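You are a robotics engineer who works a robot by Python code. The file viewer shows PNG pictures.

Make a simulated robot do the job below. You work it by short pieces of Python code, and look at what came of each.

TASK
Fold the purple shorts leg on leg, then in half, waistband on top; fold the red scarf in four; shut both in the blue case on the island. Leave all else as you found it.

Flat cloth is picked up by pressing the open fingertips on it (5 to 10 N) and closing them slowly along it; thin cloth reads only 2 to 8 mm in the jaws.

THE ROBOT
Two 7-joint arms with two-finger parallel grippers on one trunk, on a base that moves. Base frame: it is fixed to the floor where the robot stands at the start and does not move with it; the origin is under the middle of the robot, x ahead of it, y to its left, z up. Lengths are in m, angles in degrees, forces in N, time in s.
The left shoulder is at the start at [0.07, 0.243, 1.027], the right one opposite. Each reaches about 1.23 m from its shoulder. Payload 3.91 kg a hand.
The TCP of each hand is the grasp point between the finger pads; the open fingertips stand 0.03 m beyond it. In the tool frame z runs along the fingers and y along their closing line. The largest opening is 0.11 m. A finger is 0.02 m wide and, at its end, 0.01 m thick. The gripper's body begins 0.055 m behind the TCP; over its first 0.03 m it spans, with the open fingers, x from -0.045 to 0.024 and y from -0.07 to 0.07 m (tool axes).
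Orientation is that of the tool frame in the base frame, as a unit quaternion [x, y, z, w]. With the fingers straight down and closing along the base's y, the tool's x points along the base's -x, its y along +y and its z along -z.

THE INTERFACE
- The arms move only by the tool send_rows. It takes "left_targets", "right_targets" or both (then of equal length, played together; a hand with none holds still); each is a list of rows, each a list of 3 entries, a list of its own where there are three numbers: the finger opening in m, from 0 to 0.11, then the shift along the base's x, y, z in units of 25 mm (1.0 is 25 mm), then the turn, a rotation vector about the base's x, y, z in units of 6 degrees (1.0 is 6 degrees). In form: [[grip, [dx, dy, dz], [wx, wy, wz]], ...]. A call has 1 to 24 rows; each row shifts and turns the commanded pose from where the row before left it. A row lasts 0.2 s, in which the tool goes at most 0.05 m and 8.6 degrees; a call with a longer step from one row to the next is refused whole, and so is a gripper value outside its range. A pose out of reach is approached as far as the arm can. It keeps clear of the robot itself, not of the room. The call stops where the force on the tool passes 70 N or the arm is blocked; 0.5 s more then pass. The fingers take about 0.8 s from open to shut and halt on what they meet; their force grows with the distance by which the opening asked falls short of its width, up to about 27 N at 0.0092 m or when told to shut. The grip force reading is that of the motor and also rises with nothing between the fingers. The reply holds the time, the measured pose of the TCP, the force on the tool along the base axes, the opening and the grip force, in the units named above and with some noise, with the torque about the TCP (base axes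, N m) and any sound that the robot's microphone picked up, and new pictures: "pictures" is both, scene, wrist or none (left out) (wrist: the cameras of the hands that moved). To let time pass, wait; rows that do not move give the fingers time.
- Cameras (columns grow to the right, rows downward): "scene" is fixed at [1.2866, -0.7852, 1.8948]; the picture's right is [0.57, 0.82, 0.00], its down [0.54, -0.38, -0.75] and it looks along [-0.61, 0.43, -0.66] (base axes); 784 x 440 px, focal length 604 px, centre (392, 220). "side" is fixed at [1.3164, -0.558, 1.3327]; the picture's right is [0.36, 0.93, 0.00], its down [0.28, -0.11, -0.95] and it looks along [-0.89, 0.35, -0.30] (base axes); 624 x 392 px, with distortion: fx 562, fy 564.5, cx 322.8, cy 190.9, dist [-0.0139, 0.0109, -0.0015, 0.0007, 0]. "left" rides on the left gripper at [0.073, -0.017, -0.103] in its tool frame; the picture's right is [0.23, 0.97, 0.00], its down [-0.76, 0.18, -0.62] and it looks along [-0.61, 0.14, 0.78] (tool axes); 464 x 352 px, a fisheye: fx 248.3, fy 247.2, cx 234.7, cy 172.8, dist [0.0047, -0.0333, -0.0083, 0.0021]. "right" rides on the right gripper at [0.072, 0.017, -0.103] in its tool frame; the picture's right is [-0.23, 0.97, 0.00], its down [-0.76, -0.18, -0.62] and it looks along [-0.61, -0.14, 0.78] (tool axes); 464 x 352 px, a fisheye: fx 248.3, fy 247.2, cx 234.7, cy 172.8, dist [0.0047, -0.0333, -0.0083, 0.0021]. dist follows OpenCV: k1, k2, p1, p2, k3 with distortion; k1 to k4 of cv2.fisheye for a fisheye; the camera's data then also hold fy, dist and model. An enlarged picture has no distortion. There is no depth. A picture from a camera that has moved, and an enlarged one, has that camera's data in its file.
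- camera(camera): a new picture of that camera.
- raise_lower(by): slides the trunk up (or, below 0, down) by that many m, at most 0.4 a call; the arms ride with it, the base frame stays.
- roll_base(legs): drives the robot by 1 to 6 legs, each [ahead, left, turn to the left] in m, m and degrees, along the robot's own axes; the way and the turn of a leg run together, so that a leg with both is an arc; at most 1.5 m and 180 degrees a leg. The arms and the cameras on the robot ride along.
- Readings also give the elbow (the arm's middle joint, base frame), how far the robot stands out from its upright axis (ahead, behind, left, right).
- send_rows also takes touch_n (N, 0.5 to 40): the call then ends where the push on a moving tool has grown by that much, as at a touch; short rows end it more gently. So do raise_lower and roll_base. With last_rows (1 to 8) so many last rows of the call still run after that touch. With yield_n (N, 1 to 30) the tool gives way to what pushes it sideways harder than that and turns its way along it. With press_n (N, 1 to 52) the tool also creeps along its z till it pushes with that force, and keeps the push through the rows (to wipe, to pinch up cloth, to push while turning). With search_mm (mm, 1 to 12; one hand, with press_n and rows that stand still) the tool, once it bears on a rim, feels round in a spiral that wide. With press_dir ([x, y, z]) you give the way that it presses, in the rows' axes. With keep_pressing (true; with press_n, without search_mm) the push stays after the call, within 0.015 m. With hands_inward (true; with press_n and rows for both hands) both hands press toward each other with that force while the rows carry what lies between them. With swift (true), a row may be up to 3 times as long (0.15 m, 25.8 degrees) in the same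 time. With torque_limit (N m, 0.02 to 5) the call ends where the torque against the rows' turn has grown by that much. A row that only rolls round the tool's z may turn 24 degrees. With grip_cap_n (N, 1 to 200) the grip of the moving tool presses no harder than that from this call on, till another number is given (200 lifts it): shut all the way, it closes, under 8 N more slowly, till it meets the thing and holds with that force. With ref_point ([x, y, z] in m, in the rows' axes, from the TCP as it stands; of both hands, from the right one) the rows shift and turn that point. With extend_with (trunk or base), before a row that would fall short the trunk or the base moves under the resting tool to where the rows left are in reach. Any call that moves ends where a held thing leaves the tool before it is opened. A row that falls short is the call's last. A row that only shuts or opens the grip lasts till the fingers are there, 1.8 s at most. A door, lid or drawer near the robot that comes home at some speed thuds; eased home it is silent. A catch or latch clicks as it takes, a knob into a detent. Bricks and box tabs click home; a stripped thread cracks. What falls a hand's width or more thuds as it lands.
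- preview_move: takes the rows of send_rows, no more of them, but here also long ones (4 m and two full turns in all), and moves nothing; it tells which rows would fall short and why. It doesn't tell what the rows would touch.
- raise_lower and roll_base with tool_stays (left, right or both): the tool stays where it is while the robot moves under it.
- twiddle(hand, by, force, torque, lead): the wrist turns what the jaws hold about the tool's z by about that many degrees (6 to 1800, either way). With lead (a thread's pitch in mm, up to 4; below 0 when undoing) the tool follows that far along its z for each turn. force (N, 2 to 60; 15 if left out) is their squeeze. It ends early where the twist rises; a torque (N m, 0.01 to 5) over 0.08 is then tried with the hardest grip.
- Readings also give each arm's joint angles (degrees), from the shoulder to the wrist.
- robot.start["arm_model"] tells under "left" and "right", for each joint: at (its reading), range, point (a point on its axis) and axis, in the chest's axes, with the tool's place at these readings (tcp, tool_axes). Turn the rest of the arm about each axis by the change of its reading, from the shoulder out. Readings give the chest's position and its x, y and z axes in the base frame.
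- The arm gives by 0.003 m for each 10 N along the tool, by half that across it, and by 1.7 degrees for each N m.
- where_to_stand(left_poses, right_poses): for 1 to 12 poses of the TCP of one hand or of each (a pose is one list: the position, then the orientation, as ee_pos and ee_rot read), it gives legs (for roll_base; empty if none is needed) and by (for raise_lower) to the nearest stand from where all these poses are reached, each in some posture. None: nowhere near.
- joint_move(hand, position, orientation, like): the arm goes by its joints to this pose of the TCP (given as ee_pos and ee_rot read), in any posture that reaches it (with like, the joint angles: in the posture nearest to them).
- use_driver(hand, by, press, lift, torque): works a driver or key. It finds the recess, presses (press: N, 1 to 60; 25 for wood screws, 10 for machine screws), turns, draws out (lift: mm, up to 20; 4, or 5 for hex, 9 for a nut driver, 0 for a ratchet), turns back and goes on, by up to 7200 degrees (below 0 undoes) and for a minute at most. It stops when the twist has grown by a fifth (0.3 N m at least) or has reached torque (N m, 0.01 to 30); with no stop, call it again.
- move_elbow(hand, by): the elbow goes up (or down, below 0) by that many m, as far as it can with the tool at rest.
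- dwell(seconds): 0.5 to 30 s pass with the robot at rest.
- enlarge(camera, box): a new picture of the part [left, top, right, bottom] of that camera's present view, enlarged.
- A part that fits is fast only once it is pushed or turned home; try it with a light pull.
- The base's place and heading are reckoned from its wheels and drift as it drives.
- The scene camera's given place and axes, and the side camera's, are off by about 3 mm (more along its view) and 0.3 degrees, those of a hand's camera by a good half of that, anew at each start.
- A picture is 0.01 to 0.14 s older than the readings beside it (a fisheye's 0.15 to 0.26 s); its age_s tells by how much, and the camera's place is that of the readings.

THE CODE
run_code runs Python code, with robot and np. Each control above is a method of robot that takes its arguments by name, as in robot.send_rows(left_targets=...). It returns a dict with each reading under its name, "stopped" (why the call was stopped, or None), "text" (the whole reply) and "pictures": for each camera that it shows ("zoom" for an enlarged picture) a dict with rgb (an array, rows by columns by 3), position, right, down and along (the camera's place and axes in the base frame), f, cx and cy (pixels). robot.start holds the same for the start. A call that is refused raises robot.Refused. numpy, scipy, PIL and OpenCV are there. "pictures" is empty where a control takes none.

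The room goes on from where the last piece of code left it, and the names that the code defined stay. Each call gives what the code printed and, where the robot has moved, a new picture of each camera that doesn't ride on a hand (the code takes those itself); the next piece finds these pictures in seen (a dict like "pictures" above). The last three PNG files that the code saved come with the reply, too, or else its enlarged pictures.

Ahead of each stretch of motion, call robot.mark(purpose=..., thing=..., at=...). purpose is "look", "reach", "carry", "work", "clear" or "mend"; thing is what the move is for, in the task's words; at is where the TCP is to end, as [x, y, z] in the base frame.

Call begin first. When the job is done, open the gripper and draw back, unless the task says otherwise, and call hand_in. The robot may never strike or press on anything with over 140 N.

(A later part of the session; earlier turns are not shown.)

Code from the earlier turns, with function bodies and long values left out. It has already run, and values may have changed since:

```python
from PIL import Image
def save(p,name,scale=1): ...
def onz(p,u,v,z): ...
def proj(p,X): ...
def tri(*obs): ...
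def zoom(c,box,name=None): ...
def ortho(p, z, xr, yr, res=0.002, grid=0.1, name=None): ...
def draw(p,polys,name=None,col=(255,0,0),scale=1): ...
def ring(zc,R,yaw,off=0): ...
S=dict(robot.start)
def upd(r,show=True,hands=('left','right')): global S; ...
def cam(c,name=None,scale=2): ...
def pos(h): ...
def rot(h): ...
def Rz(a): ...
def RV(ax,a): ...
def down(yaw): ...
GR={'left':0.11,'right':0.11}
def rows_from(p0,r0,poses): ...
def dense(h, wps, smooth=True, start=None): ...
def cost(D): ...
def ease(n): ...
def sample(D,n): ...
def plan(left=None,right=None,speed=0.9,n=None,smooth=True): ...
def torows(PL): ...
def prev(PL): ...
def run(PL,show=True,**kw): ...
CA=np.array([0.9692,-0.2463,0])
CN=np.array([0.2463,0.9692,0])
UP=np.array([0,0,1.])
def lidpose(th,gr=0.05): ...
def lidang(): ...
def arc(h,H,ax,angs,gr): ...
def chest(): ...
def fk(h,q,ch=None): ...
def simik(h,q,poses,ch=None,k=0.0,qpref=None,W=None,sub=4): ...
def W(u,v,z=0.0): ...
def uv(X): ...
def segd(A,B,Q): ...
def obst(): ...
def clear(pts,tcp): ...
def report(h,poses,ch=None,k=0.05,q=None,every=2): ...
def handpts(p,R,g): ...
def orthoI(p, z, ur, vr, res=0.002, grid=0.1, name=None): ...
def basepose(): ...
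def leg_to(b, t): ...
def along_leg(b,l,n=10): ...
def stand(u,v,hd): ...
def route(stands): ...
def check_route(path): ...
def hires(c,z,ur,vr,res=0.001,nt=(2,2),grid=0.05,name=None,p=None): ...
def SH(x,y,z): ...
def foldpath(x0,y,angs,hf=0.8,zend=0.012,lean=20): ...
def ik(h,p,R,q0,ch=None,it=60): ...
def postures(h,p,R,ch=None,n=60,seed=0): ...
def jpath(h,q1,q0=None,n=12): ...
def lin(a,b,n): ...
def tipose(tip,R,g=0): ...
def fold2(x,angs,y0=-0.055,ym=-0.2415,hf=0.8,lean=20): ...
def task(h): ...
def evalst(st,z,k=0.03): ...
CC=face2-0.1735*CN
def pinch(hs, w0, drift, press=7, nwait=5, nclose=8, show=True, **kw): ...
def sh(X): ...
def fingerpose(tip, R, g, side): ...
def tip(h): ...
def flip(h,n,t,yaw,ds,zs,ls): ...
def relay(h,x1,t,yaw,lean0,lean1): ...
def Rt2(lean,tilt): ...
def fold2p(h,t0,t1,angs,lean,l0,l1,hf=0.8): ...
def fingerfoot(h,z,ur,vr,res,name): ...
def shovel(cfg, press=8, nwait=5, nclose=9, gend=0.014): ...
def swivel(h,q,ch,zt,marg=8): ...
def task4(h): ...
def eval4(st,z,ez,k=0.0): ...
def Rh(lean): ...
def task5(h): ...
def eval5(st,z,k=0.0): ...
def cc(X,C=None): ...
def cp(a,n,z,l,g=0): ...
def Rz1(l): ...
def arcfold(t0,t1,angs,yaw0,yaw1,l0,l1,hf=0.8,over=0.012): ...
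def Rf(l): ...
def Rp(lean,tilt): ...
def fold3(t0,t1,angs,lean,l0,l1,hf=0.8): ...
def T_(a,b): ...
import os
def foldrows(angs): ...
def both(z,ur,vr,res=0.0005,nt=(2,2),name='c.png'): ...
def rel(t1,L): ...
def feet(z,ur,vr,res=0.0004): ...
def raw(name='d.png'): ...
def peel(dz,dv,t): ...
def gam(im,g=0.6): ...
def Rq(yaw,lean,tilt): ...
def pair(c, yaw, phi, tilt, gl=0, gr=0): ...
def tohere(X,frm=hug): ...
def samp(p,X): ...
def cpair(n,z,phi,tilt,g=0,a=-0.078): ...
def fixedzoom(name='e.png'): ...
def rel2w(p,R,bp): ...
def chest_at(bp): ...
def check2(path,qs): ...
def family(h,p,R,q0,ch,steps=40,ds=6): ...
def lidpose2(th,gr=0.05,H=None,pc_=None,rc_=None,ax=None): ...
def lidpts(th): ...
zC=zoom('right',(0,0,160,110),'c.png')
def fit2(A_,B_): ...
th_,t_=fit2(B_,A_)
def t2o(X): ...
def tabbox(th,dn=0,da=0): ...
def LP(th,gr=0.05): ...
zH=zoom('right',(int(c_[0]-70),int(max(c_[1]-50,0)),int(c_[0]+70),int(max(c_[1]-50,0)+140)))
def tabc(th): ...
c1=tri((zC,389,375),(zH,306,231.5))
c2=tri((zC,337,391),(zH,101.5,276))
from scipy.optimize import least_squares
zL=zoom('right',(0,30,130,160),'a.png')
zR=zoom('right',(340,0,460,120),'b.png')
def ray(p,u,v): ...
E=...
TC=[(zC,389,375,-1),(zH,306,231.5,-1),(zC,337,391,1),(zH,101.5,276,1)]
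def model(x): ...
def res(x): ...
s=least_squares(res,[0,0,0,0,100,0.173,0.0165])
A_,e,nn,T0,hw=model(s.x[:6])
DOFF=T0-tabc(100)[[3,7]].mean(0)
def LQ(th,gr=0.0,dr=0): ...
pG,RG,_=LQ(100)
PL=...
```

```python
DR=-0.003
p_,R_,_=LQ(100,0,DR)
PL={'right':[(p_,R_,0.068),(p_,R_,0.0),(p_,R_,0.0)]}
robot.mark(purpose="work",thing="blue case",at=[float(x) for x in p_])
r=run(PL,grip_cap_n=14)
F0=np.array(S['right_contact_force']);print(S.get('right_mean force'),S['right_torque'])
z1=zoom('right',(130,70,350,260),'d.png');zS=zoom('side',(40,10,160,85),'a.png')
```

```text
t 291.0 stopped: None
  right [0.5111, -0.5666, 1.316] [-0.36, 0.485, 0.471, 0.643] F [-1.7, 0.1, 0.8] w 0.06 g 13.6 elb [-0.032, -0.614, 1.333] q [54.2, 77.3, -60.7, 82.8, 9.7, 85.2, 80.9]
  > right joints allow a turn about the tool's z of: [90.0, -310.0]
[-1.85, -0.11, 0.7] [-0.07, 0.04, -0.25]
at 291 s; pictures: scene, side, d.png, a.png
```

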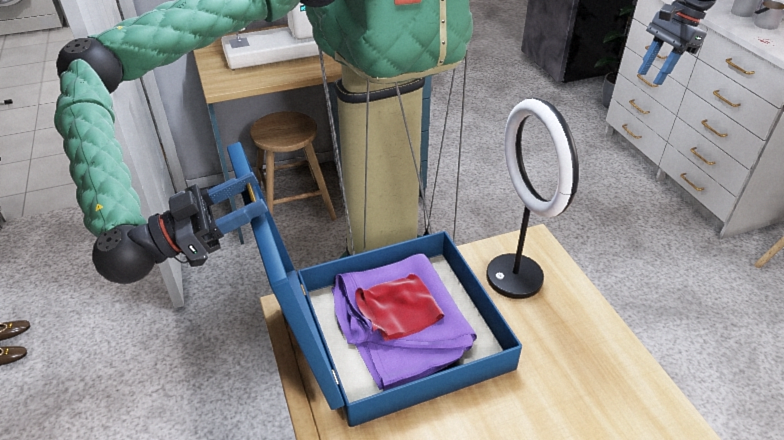

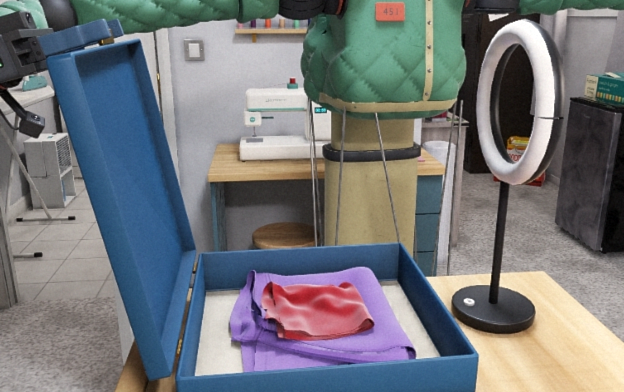

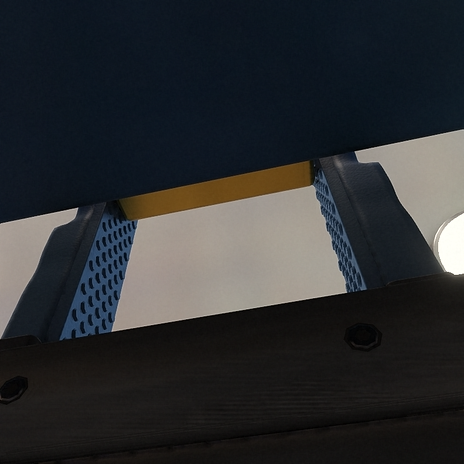

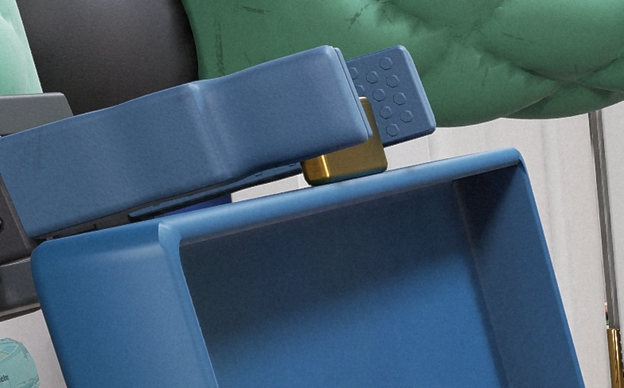

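```python
def lidF(th):
    F=np.array(S['right_contact_force'])-np.array([-0.7,0.1,0.3]);Ry=Rz(th_)
    return dict(axial=round(F@Ry.apply(CA),1),radial=round(F@Ry.apply(RV(CA,th).apply(CN)),1),tang=round(F@Ry.apply(RV(CA,th).apply(UP)),1))
angs=[99,96.5,93,88.5,83.5,78.5,73.5,68.5,63.5,59,55.5,53,52]
PL={'right':[LQ(t,0,DR) for t in angs]}
robot.mark(purpose="work",thing="blue case",at=[float(x) for x in LQ(0,0,DR)[0]])
run(PL);print(lidF(52),S['right_torque'])
```

```text
t 294.1 stopped: None
  right [0.5996, -0.2868, 1.2645] [-0.519, 0.705, 0.285, 0.391] F [-8.1, 2.4, 0.1] w 0.06 g 13.3 elb [0.071, -0.605, 1.346] q [72.2, 67.6, -72.0, 106.8, -47.6, 58.0, 117.6]
  > right joints allow a turn about the tool's z of: [60.0, -300.0]
{'axial': np.float64(-7.7), 'radial': np.float64(-0.2), 'tang': np.float64(-0.1)} [-0.08, -0.02, -0.08]
at 294 s; pictures: scene, side
```

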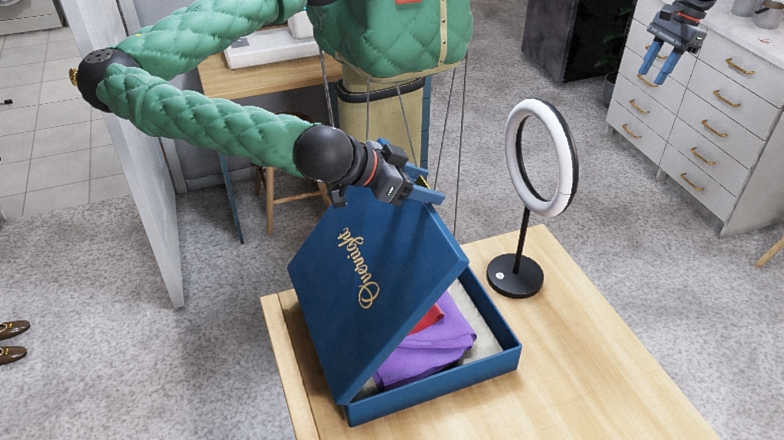

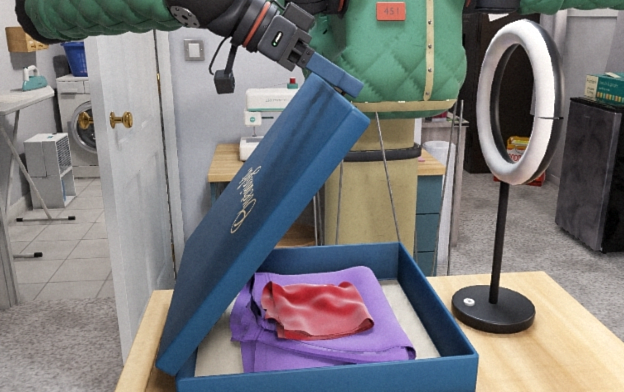

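```python
A_o=Rz(th_).apply(CA)
print((pos('right')-LQ(52,0,DR)[0])@A_o)
def LZ(th,gr=0.0):
    p,R,g=LQ(th,gr,DR);return (p-A_o*0.0028*(np.cos(np.radians(th))+0.174)/0.79,R,g)
angs=[50.5,47.5,43.5,39,34,29,24,19.5,15.5,12.5,10.7,10]
run({'right':[LZ(t) for t in angs]});print(lidF(10),S['right_torque'])
zS=zoom('side',(330,230,530,392),'a.png');zA=zoom('side',(380,20,600,220),'b.png')
```

```text
-0.0010124554399867861
t 296.9 stopped: None
  right [0.6434, -0.1438, 1.0488] [-0.587, 0.797, 0.08, 0.115] F [1.1, 7.6, 1.1] w 0.06 g 13.8 elb [0.256, -0.529, 1.331] q [79.4, 46.6, -95.0, 106.7, -93.9, 65.1, 152.3]
  > right joints allow a turn about the tool's z of: [20.0, -320.0]
{'axial': np.float64(-0.6), 'radial': np.float64(7.7), 'tang': np.float64(-0.5)} [0.08, 0.09, 0.09]
at 297 s; pictures: scene, side, a.png, b.png
```

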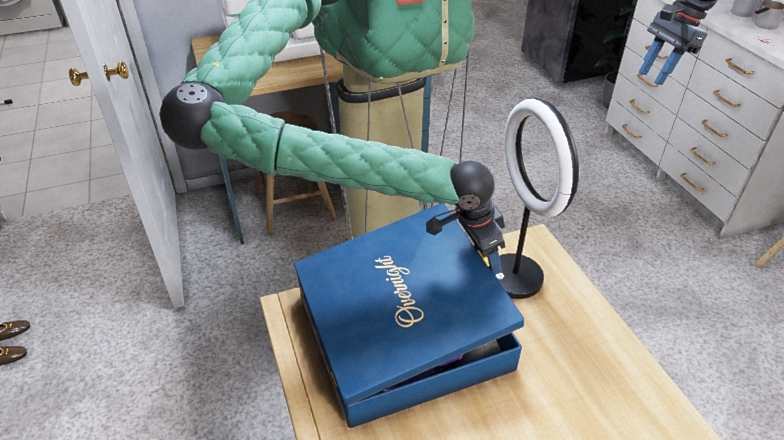

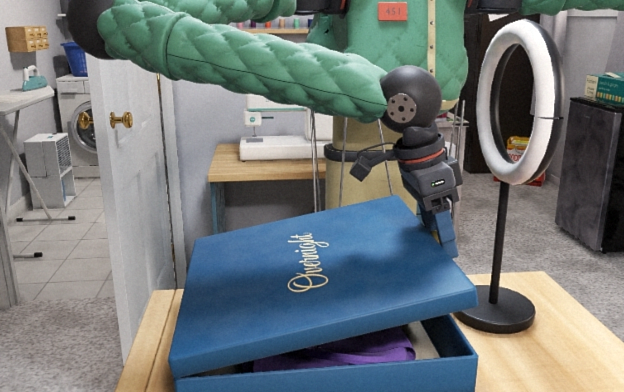

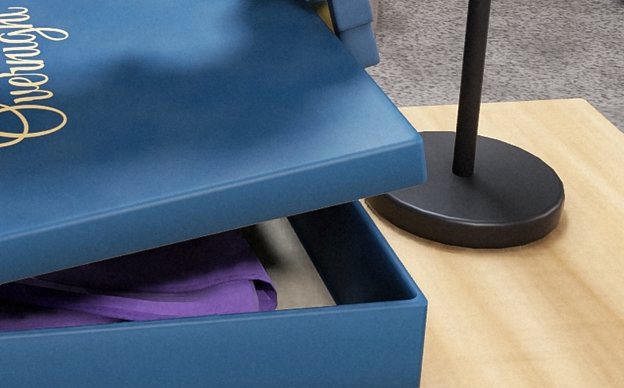

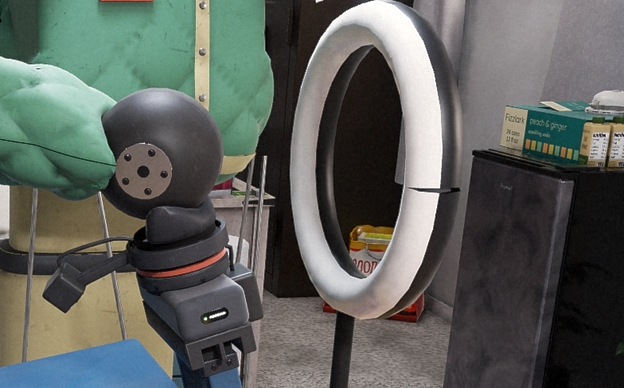

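```python
def onplane(p,u,v,P0,n):
    o,d=ray(p,u,v);return o+d*((P0-o)@n)/(d@n)
Pa=CC+0.1735*CA
l1=onplane(zS,422,185,Pa,CA);l0=onplane(zS,0,285,Pa,CA);r1=onplane(zS,422,301,Pa,CA);r0=onplane(zS,0,336,Pa,CA)
print(cc(l1),cc(l0),cc(r1),cc(r0))
al=np.degrees(np.arctan2((l1-l0)[2],(l1-l0)@CN));ar=np.degrees(np.arctan2((r1-r0)[2],(r1-r0)@CN));print(al,ar,al-ar,np.degrees(np.arcsin((l1[2]-r1[2]-0.001)/0.345)))
```

```text
[0.1735 0.1621 1.0185] [ 0.1735 -0.0378  0.9803] [0.1735 0.1674 0.955 ] [ 0.1735 -0.0382  0.9529]
10.82331139217113 0.598385896988566 10.224925495182564 10.433101056365864
at 297 s; pictures: none, as the robot has not moved
```

```python
def LY(th,gr=0.0):
    p,R,g=LZ(th,gr);return (p+0.0025*Rz(th_).apply(RV(CA,th).apply(CN)),R,g)
angs=[9.2,7.6,5.8,4.2,2.9,1.9,1.1,0.5,0.05,-0.25,-0.45]
robot.mark(purpose="work",thing="blue case",at=[float(x) for x in LY(-0.45)[0]])
r=run({'right':[LY(t) for t in angs]});print(lidF(0),S['right_torque']);print([l for l in r['text'].split('\n') if 'sound' in l or 'hear' in l or 'click' in l])
zS=zoom('side',(330,230,530,392),'a.png');zA=zoom('scene',(400,220,560,400),'b.png')
```

```text
t 299.4 stopped: None
  right [0.646, -0.1343, 0.9825] [-0.594, 0.803, 0.029, 0.037] F [3.4, 4.0, 5.4] w 0.06 g 12.7 elb [0.296, -0.498, 1.316] q [78.8, 41.0, -100.3, 103.0, -100.6, 69.6, 156.7]
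  > right joints allow a turn about the tool's z of: [10.0, -330.0]
{'axial': np.float64(2.7), 'radial': np.float64(5.0), 'tang': np.float64(5.1)} [0.02, -0.14, 0.01]
[]
at 299 s; pictures: scene, side, a.png, b.png
```

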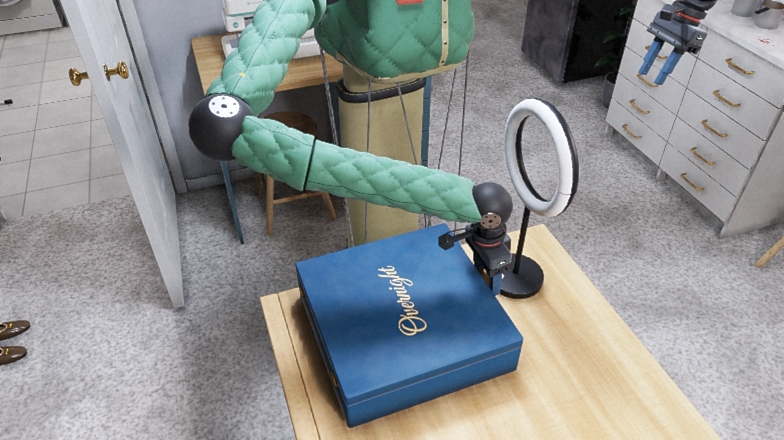

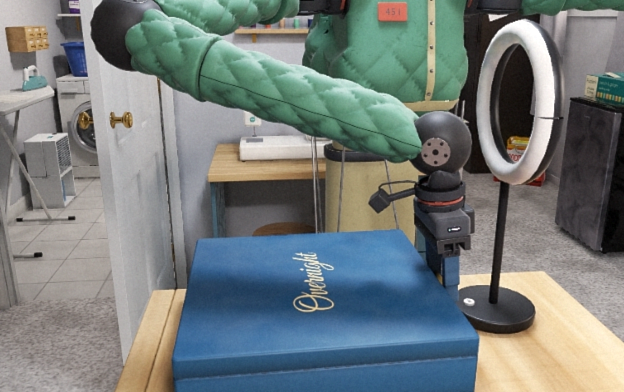

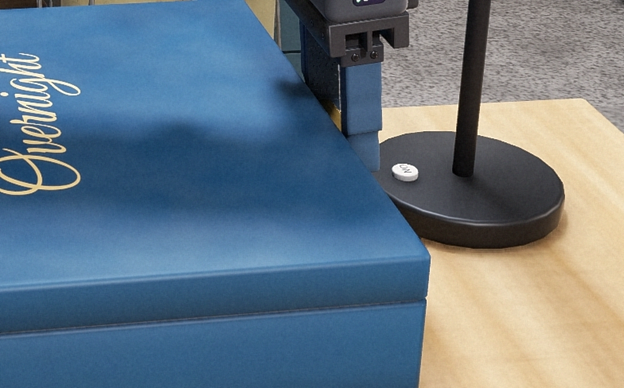

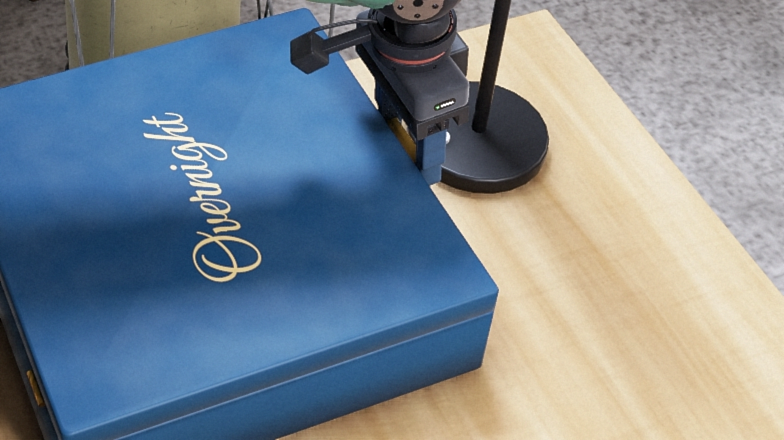

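```python
N_o=Rz(th_).apply(CN);p0=pos('right');R0=rot('right')
Rend=RV(A_o,10)*R0
rest=plan(right=[(p0+0.075*UP,R0,0.085),(p0+0.16*UP-0.07*N_o-0.06*A_o,Rend,0.085),(p0+0.25*UP-0.14*N_o-0.17*A_o,Rend,0.085)],speed=0.8)
first=[(p0+0.001*UP+0.001*N_o,R0,0.08),(p0+0.002*UP+0.002*N_o,R0,0.085),(p0+0.006*UP+0.003*N_o,R0,0.085)]
PL={'right':first+[(p+0.003*N_o+0.004*UP,R,0.085) for p,R,g in rest['right']]}
print([np.round([(p-p0)@N_o,(p-p0)[2]],3).tolist() for p,R,g in PL['right']])
print(prev(PL)['text'])
o=report('right',PL['right'],k=0,every=3)
```

```text
[[0.001, 0.001], [0.002, 0.002], [0.003, 0.006], [0.003, 0.019], [0.003, 0.049], [-0.006, 0.085], [-0.025, 0.113], [-0.046, 0.138], [-0.066, 0.163], [-0.084, 0.186], [-0.1, 0.207], [-0.117, 0.228], [-0.13, 0.245], [-0.137, 0.254]]
n 14 every row is in reach
every row is in reach
0 [  78.   41. -100.  102. -100.   69.  156.] elb [-0.09 -0.    1.32] err 0.0 0.0 {'ring': np.float64(0.036), 'lid': np.float64(-0.029)}
3 [  79.   41. -100.  103.  -99.   70.  156.] elb [-0.09 -0.    1.32] err 0.0 0.0 {'ring': np.float64(0.033), 'lid': np.float64(-0.025)}
6 [ 84.  48. -96. 110. -94.  73. 155.] elb [-0.13 -0.05  1.36] err 0.0 0.0 {'ring': np.float64(0.07), 'lid': np.float64(0.001)}
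9 [ 86.  59. -92. 121. -87.  72. 153.] elb [-0.21 -0.12  1.39] err 0.0 0.0 {'ring': np.float64(0.137), 'lid': np.float64(0.039)}
12 [ 90.  69. -90. 131. -83.  76. 154.] elb [-0.28 -0.17  1.41] err 0.0 0.0 {'ring': np.float64(0.179), 'lid': np.float64(0.093)}
13 [ 91.  70. -89. 132. -82.  77. 154.] elb [-0.29 -0.17  1.41] err 0.0 0.0 {'ring': np.float64(0.188), 'lid': np.float64(0.102)}
at 299 s; pictures: scene, side
```

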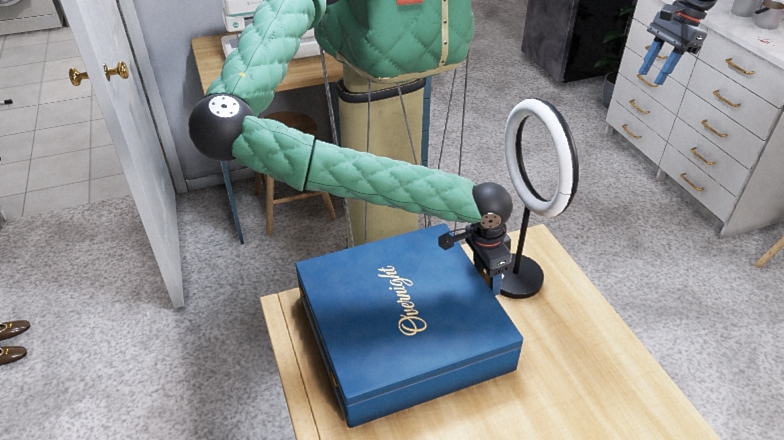

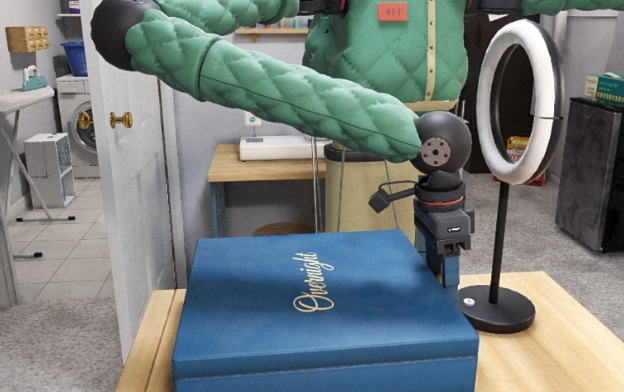

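```python
robot.mark(purpose="clear",thing="blue case",at=[float(x) for x in PL['right'][-1][0]])
rows=torows({'right':PL['right'][2:]})['right_targets']
r=upd(robot.send_rows(right_targets=[[0.085,[0,0,0],[0,0,0]]]+rows,grip_cap_n=200),True,('right','left'));GR['right']=0.085
st=robot.start['pictures'];print(st.keys())
sc=cam('scene');sd=cam('side')
Image.fromarray(np.vstack([np.hstack([st['scene']['rgb'],sc['rgb']]),np.pad(np.hstack([st['side']['rgb'],sd['rgb']]),((0,0),(0,320),(0,0)))])).save('c.png')
zS=zoom('side',(160,210,560,392),'a.png');zA=zoom('scene',(280,200,570,440),'b.png')
```

```text
t 303.9 stopped: None
  right [0.4395, -0.2168, 1.2343] [-0.588, 0.798, 0.082, 0.102] F [-0.3, 0.5, 0.0] w 0.0849 g 0.0 elb [0.058, -0.611, 1.41] q [90.5, 70.1, -88.5, 132.6, -82.1, 77.7, 155.0]
  left [0.609, 0.383, 1.2698] [-0.602, 0.78, -0.104, -0.135] F [1.2, 0.8, 0.4] w 0.0397 g 0.1 elb [0.349, 0.867, 1.404] q [86.4, 79.0, -80.2, 126.6, -73.8, 80.8, -43.3]
  > right joints allow a turn about the tool's z of: [10.0, -320.0]
dict_keys(['scene', 'right', 'left', 'side'])
at 304 s; pictures: scene, side, c.png, a.png, b.png
```

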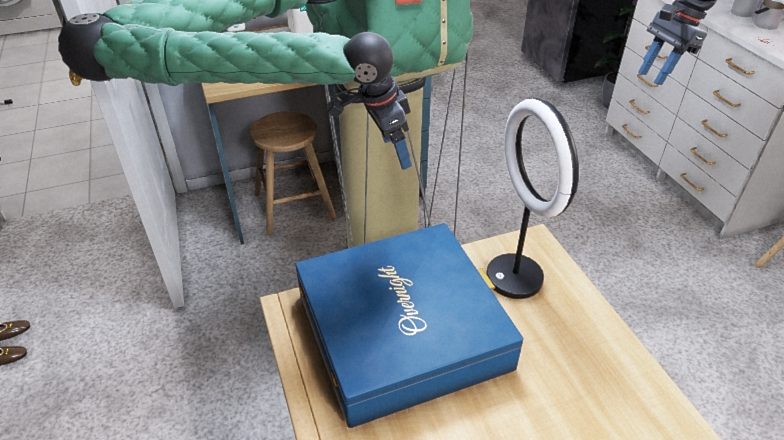

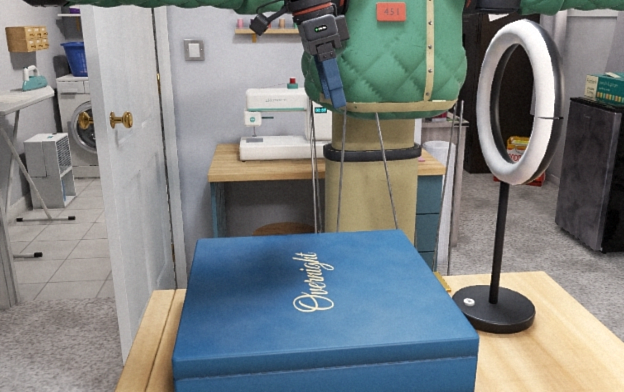

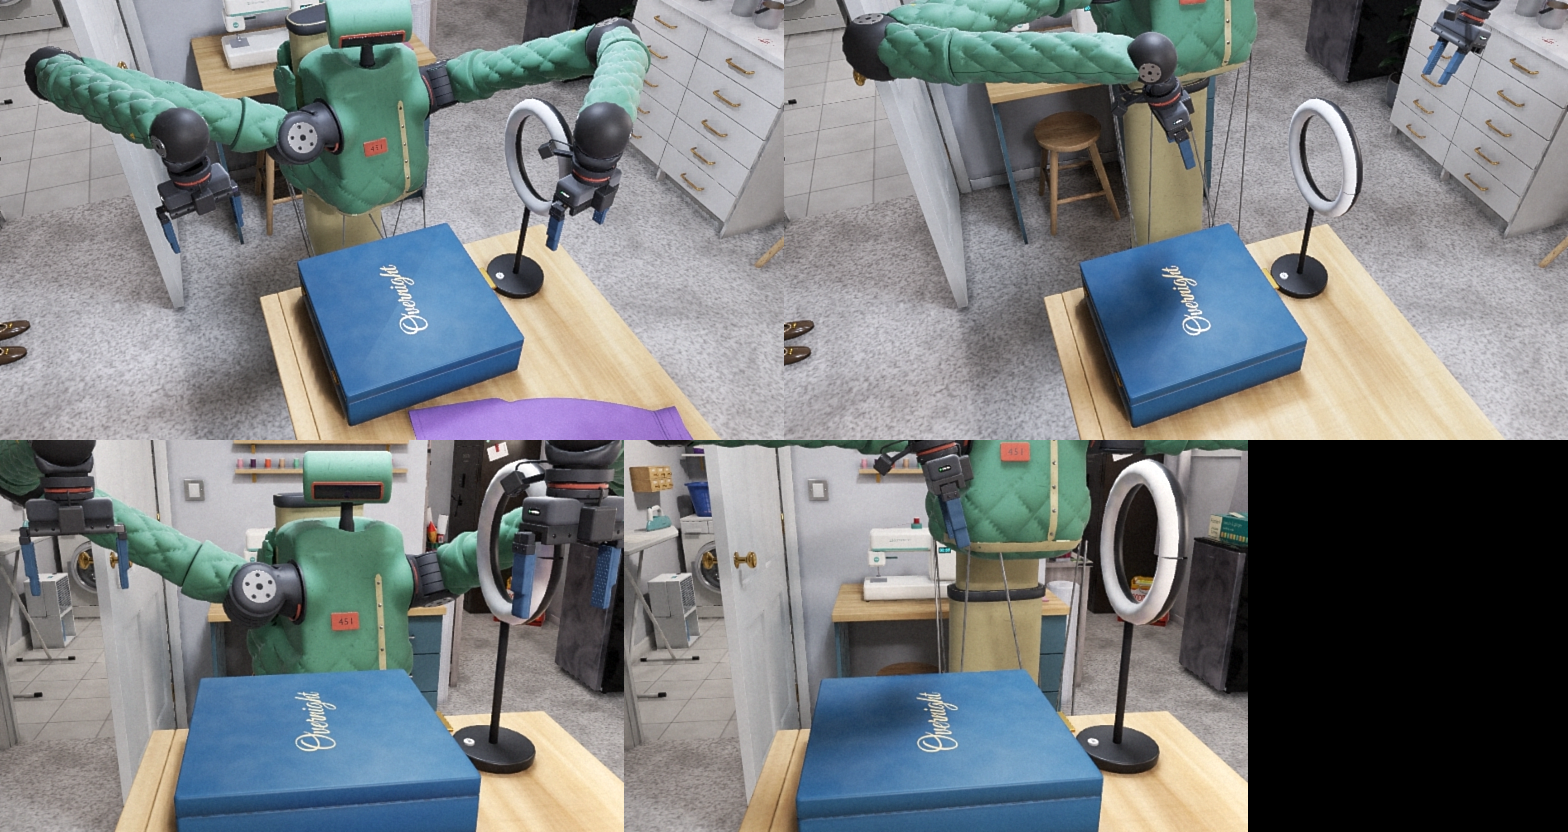

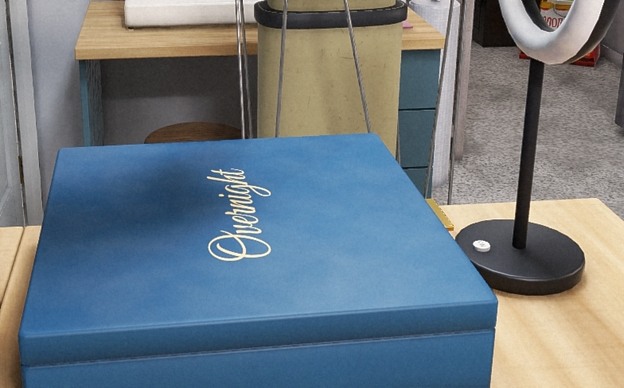

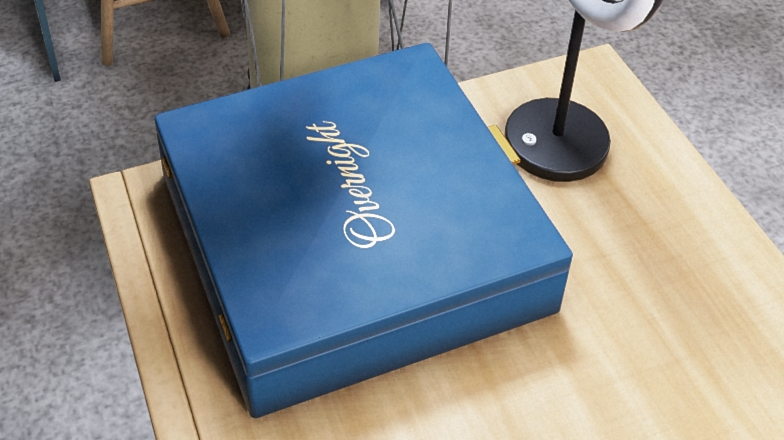

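Request:
hand_in()

```text
Handed in.
```

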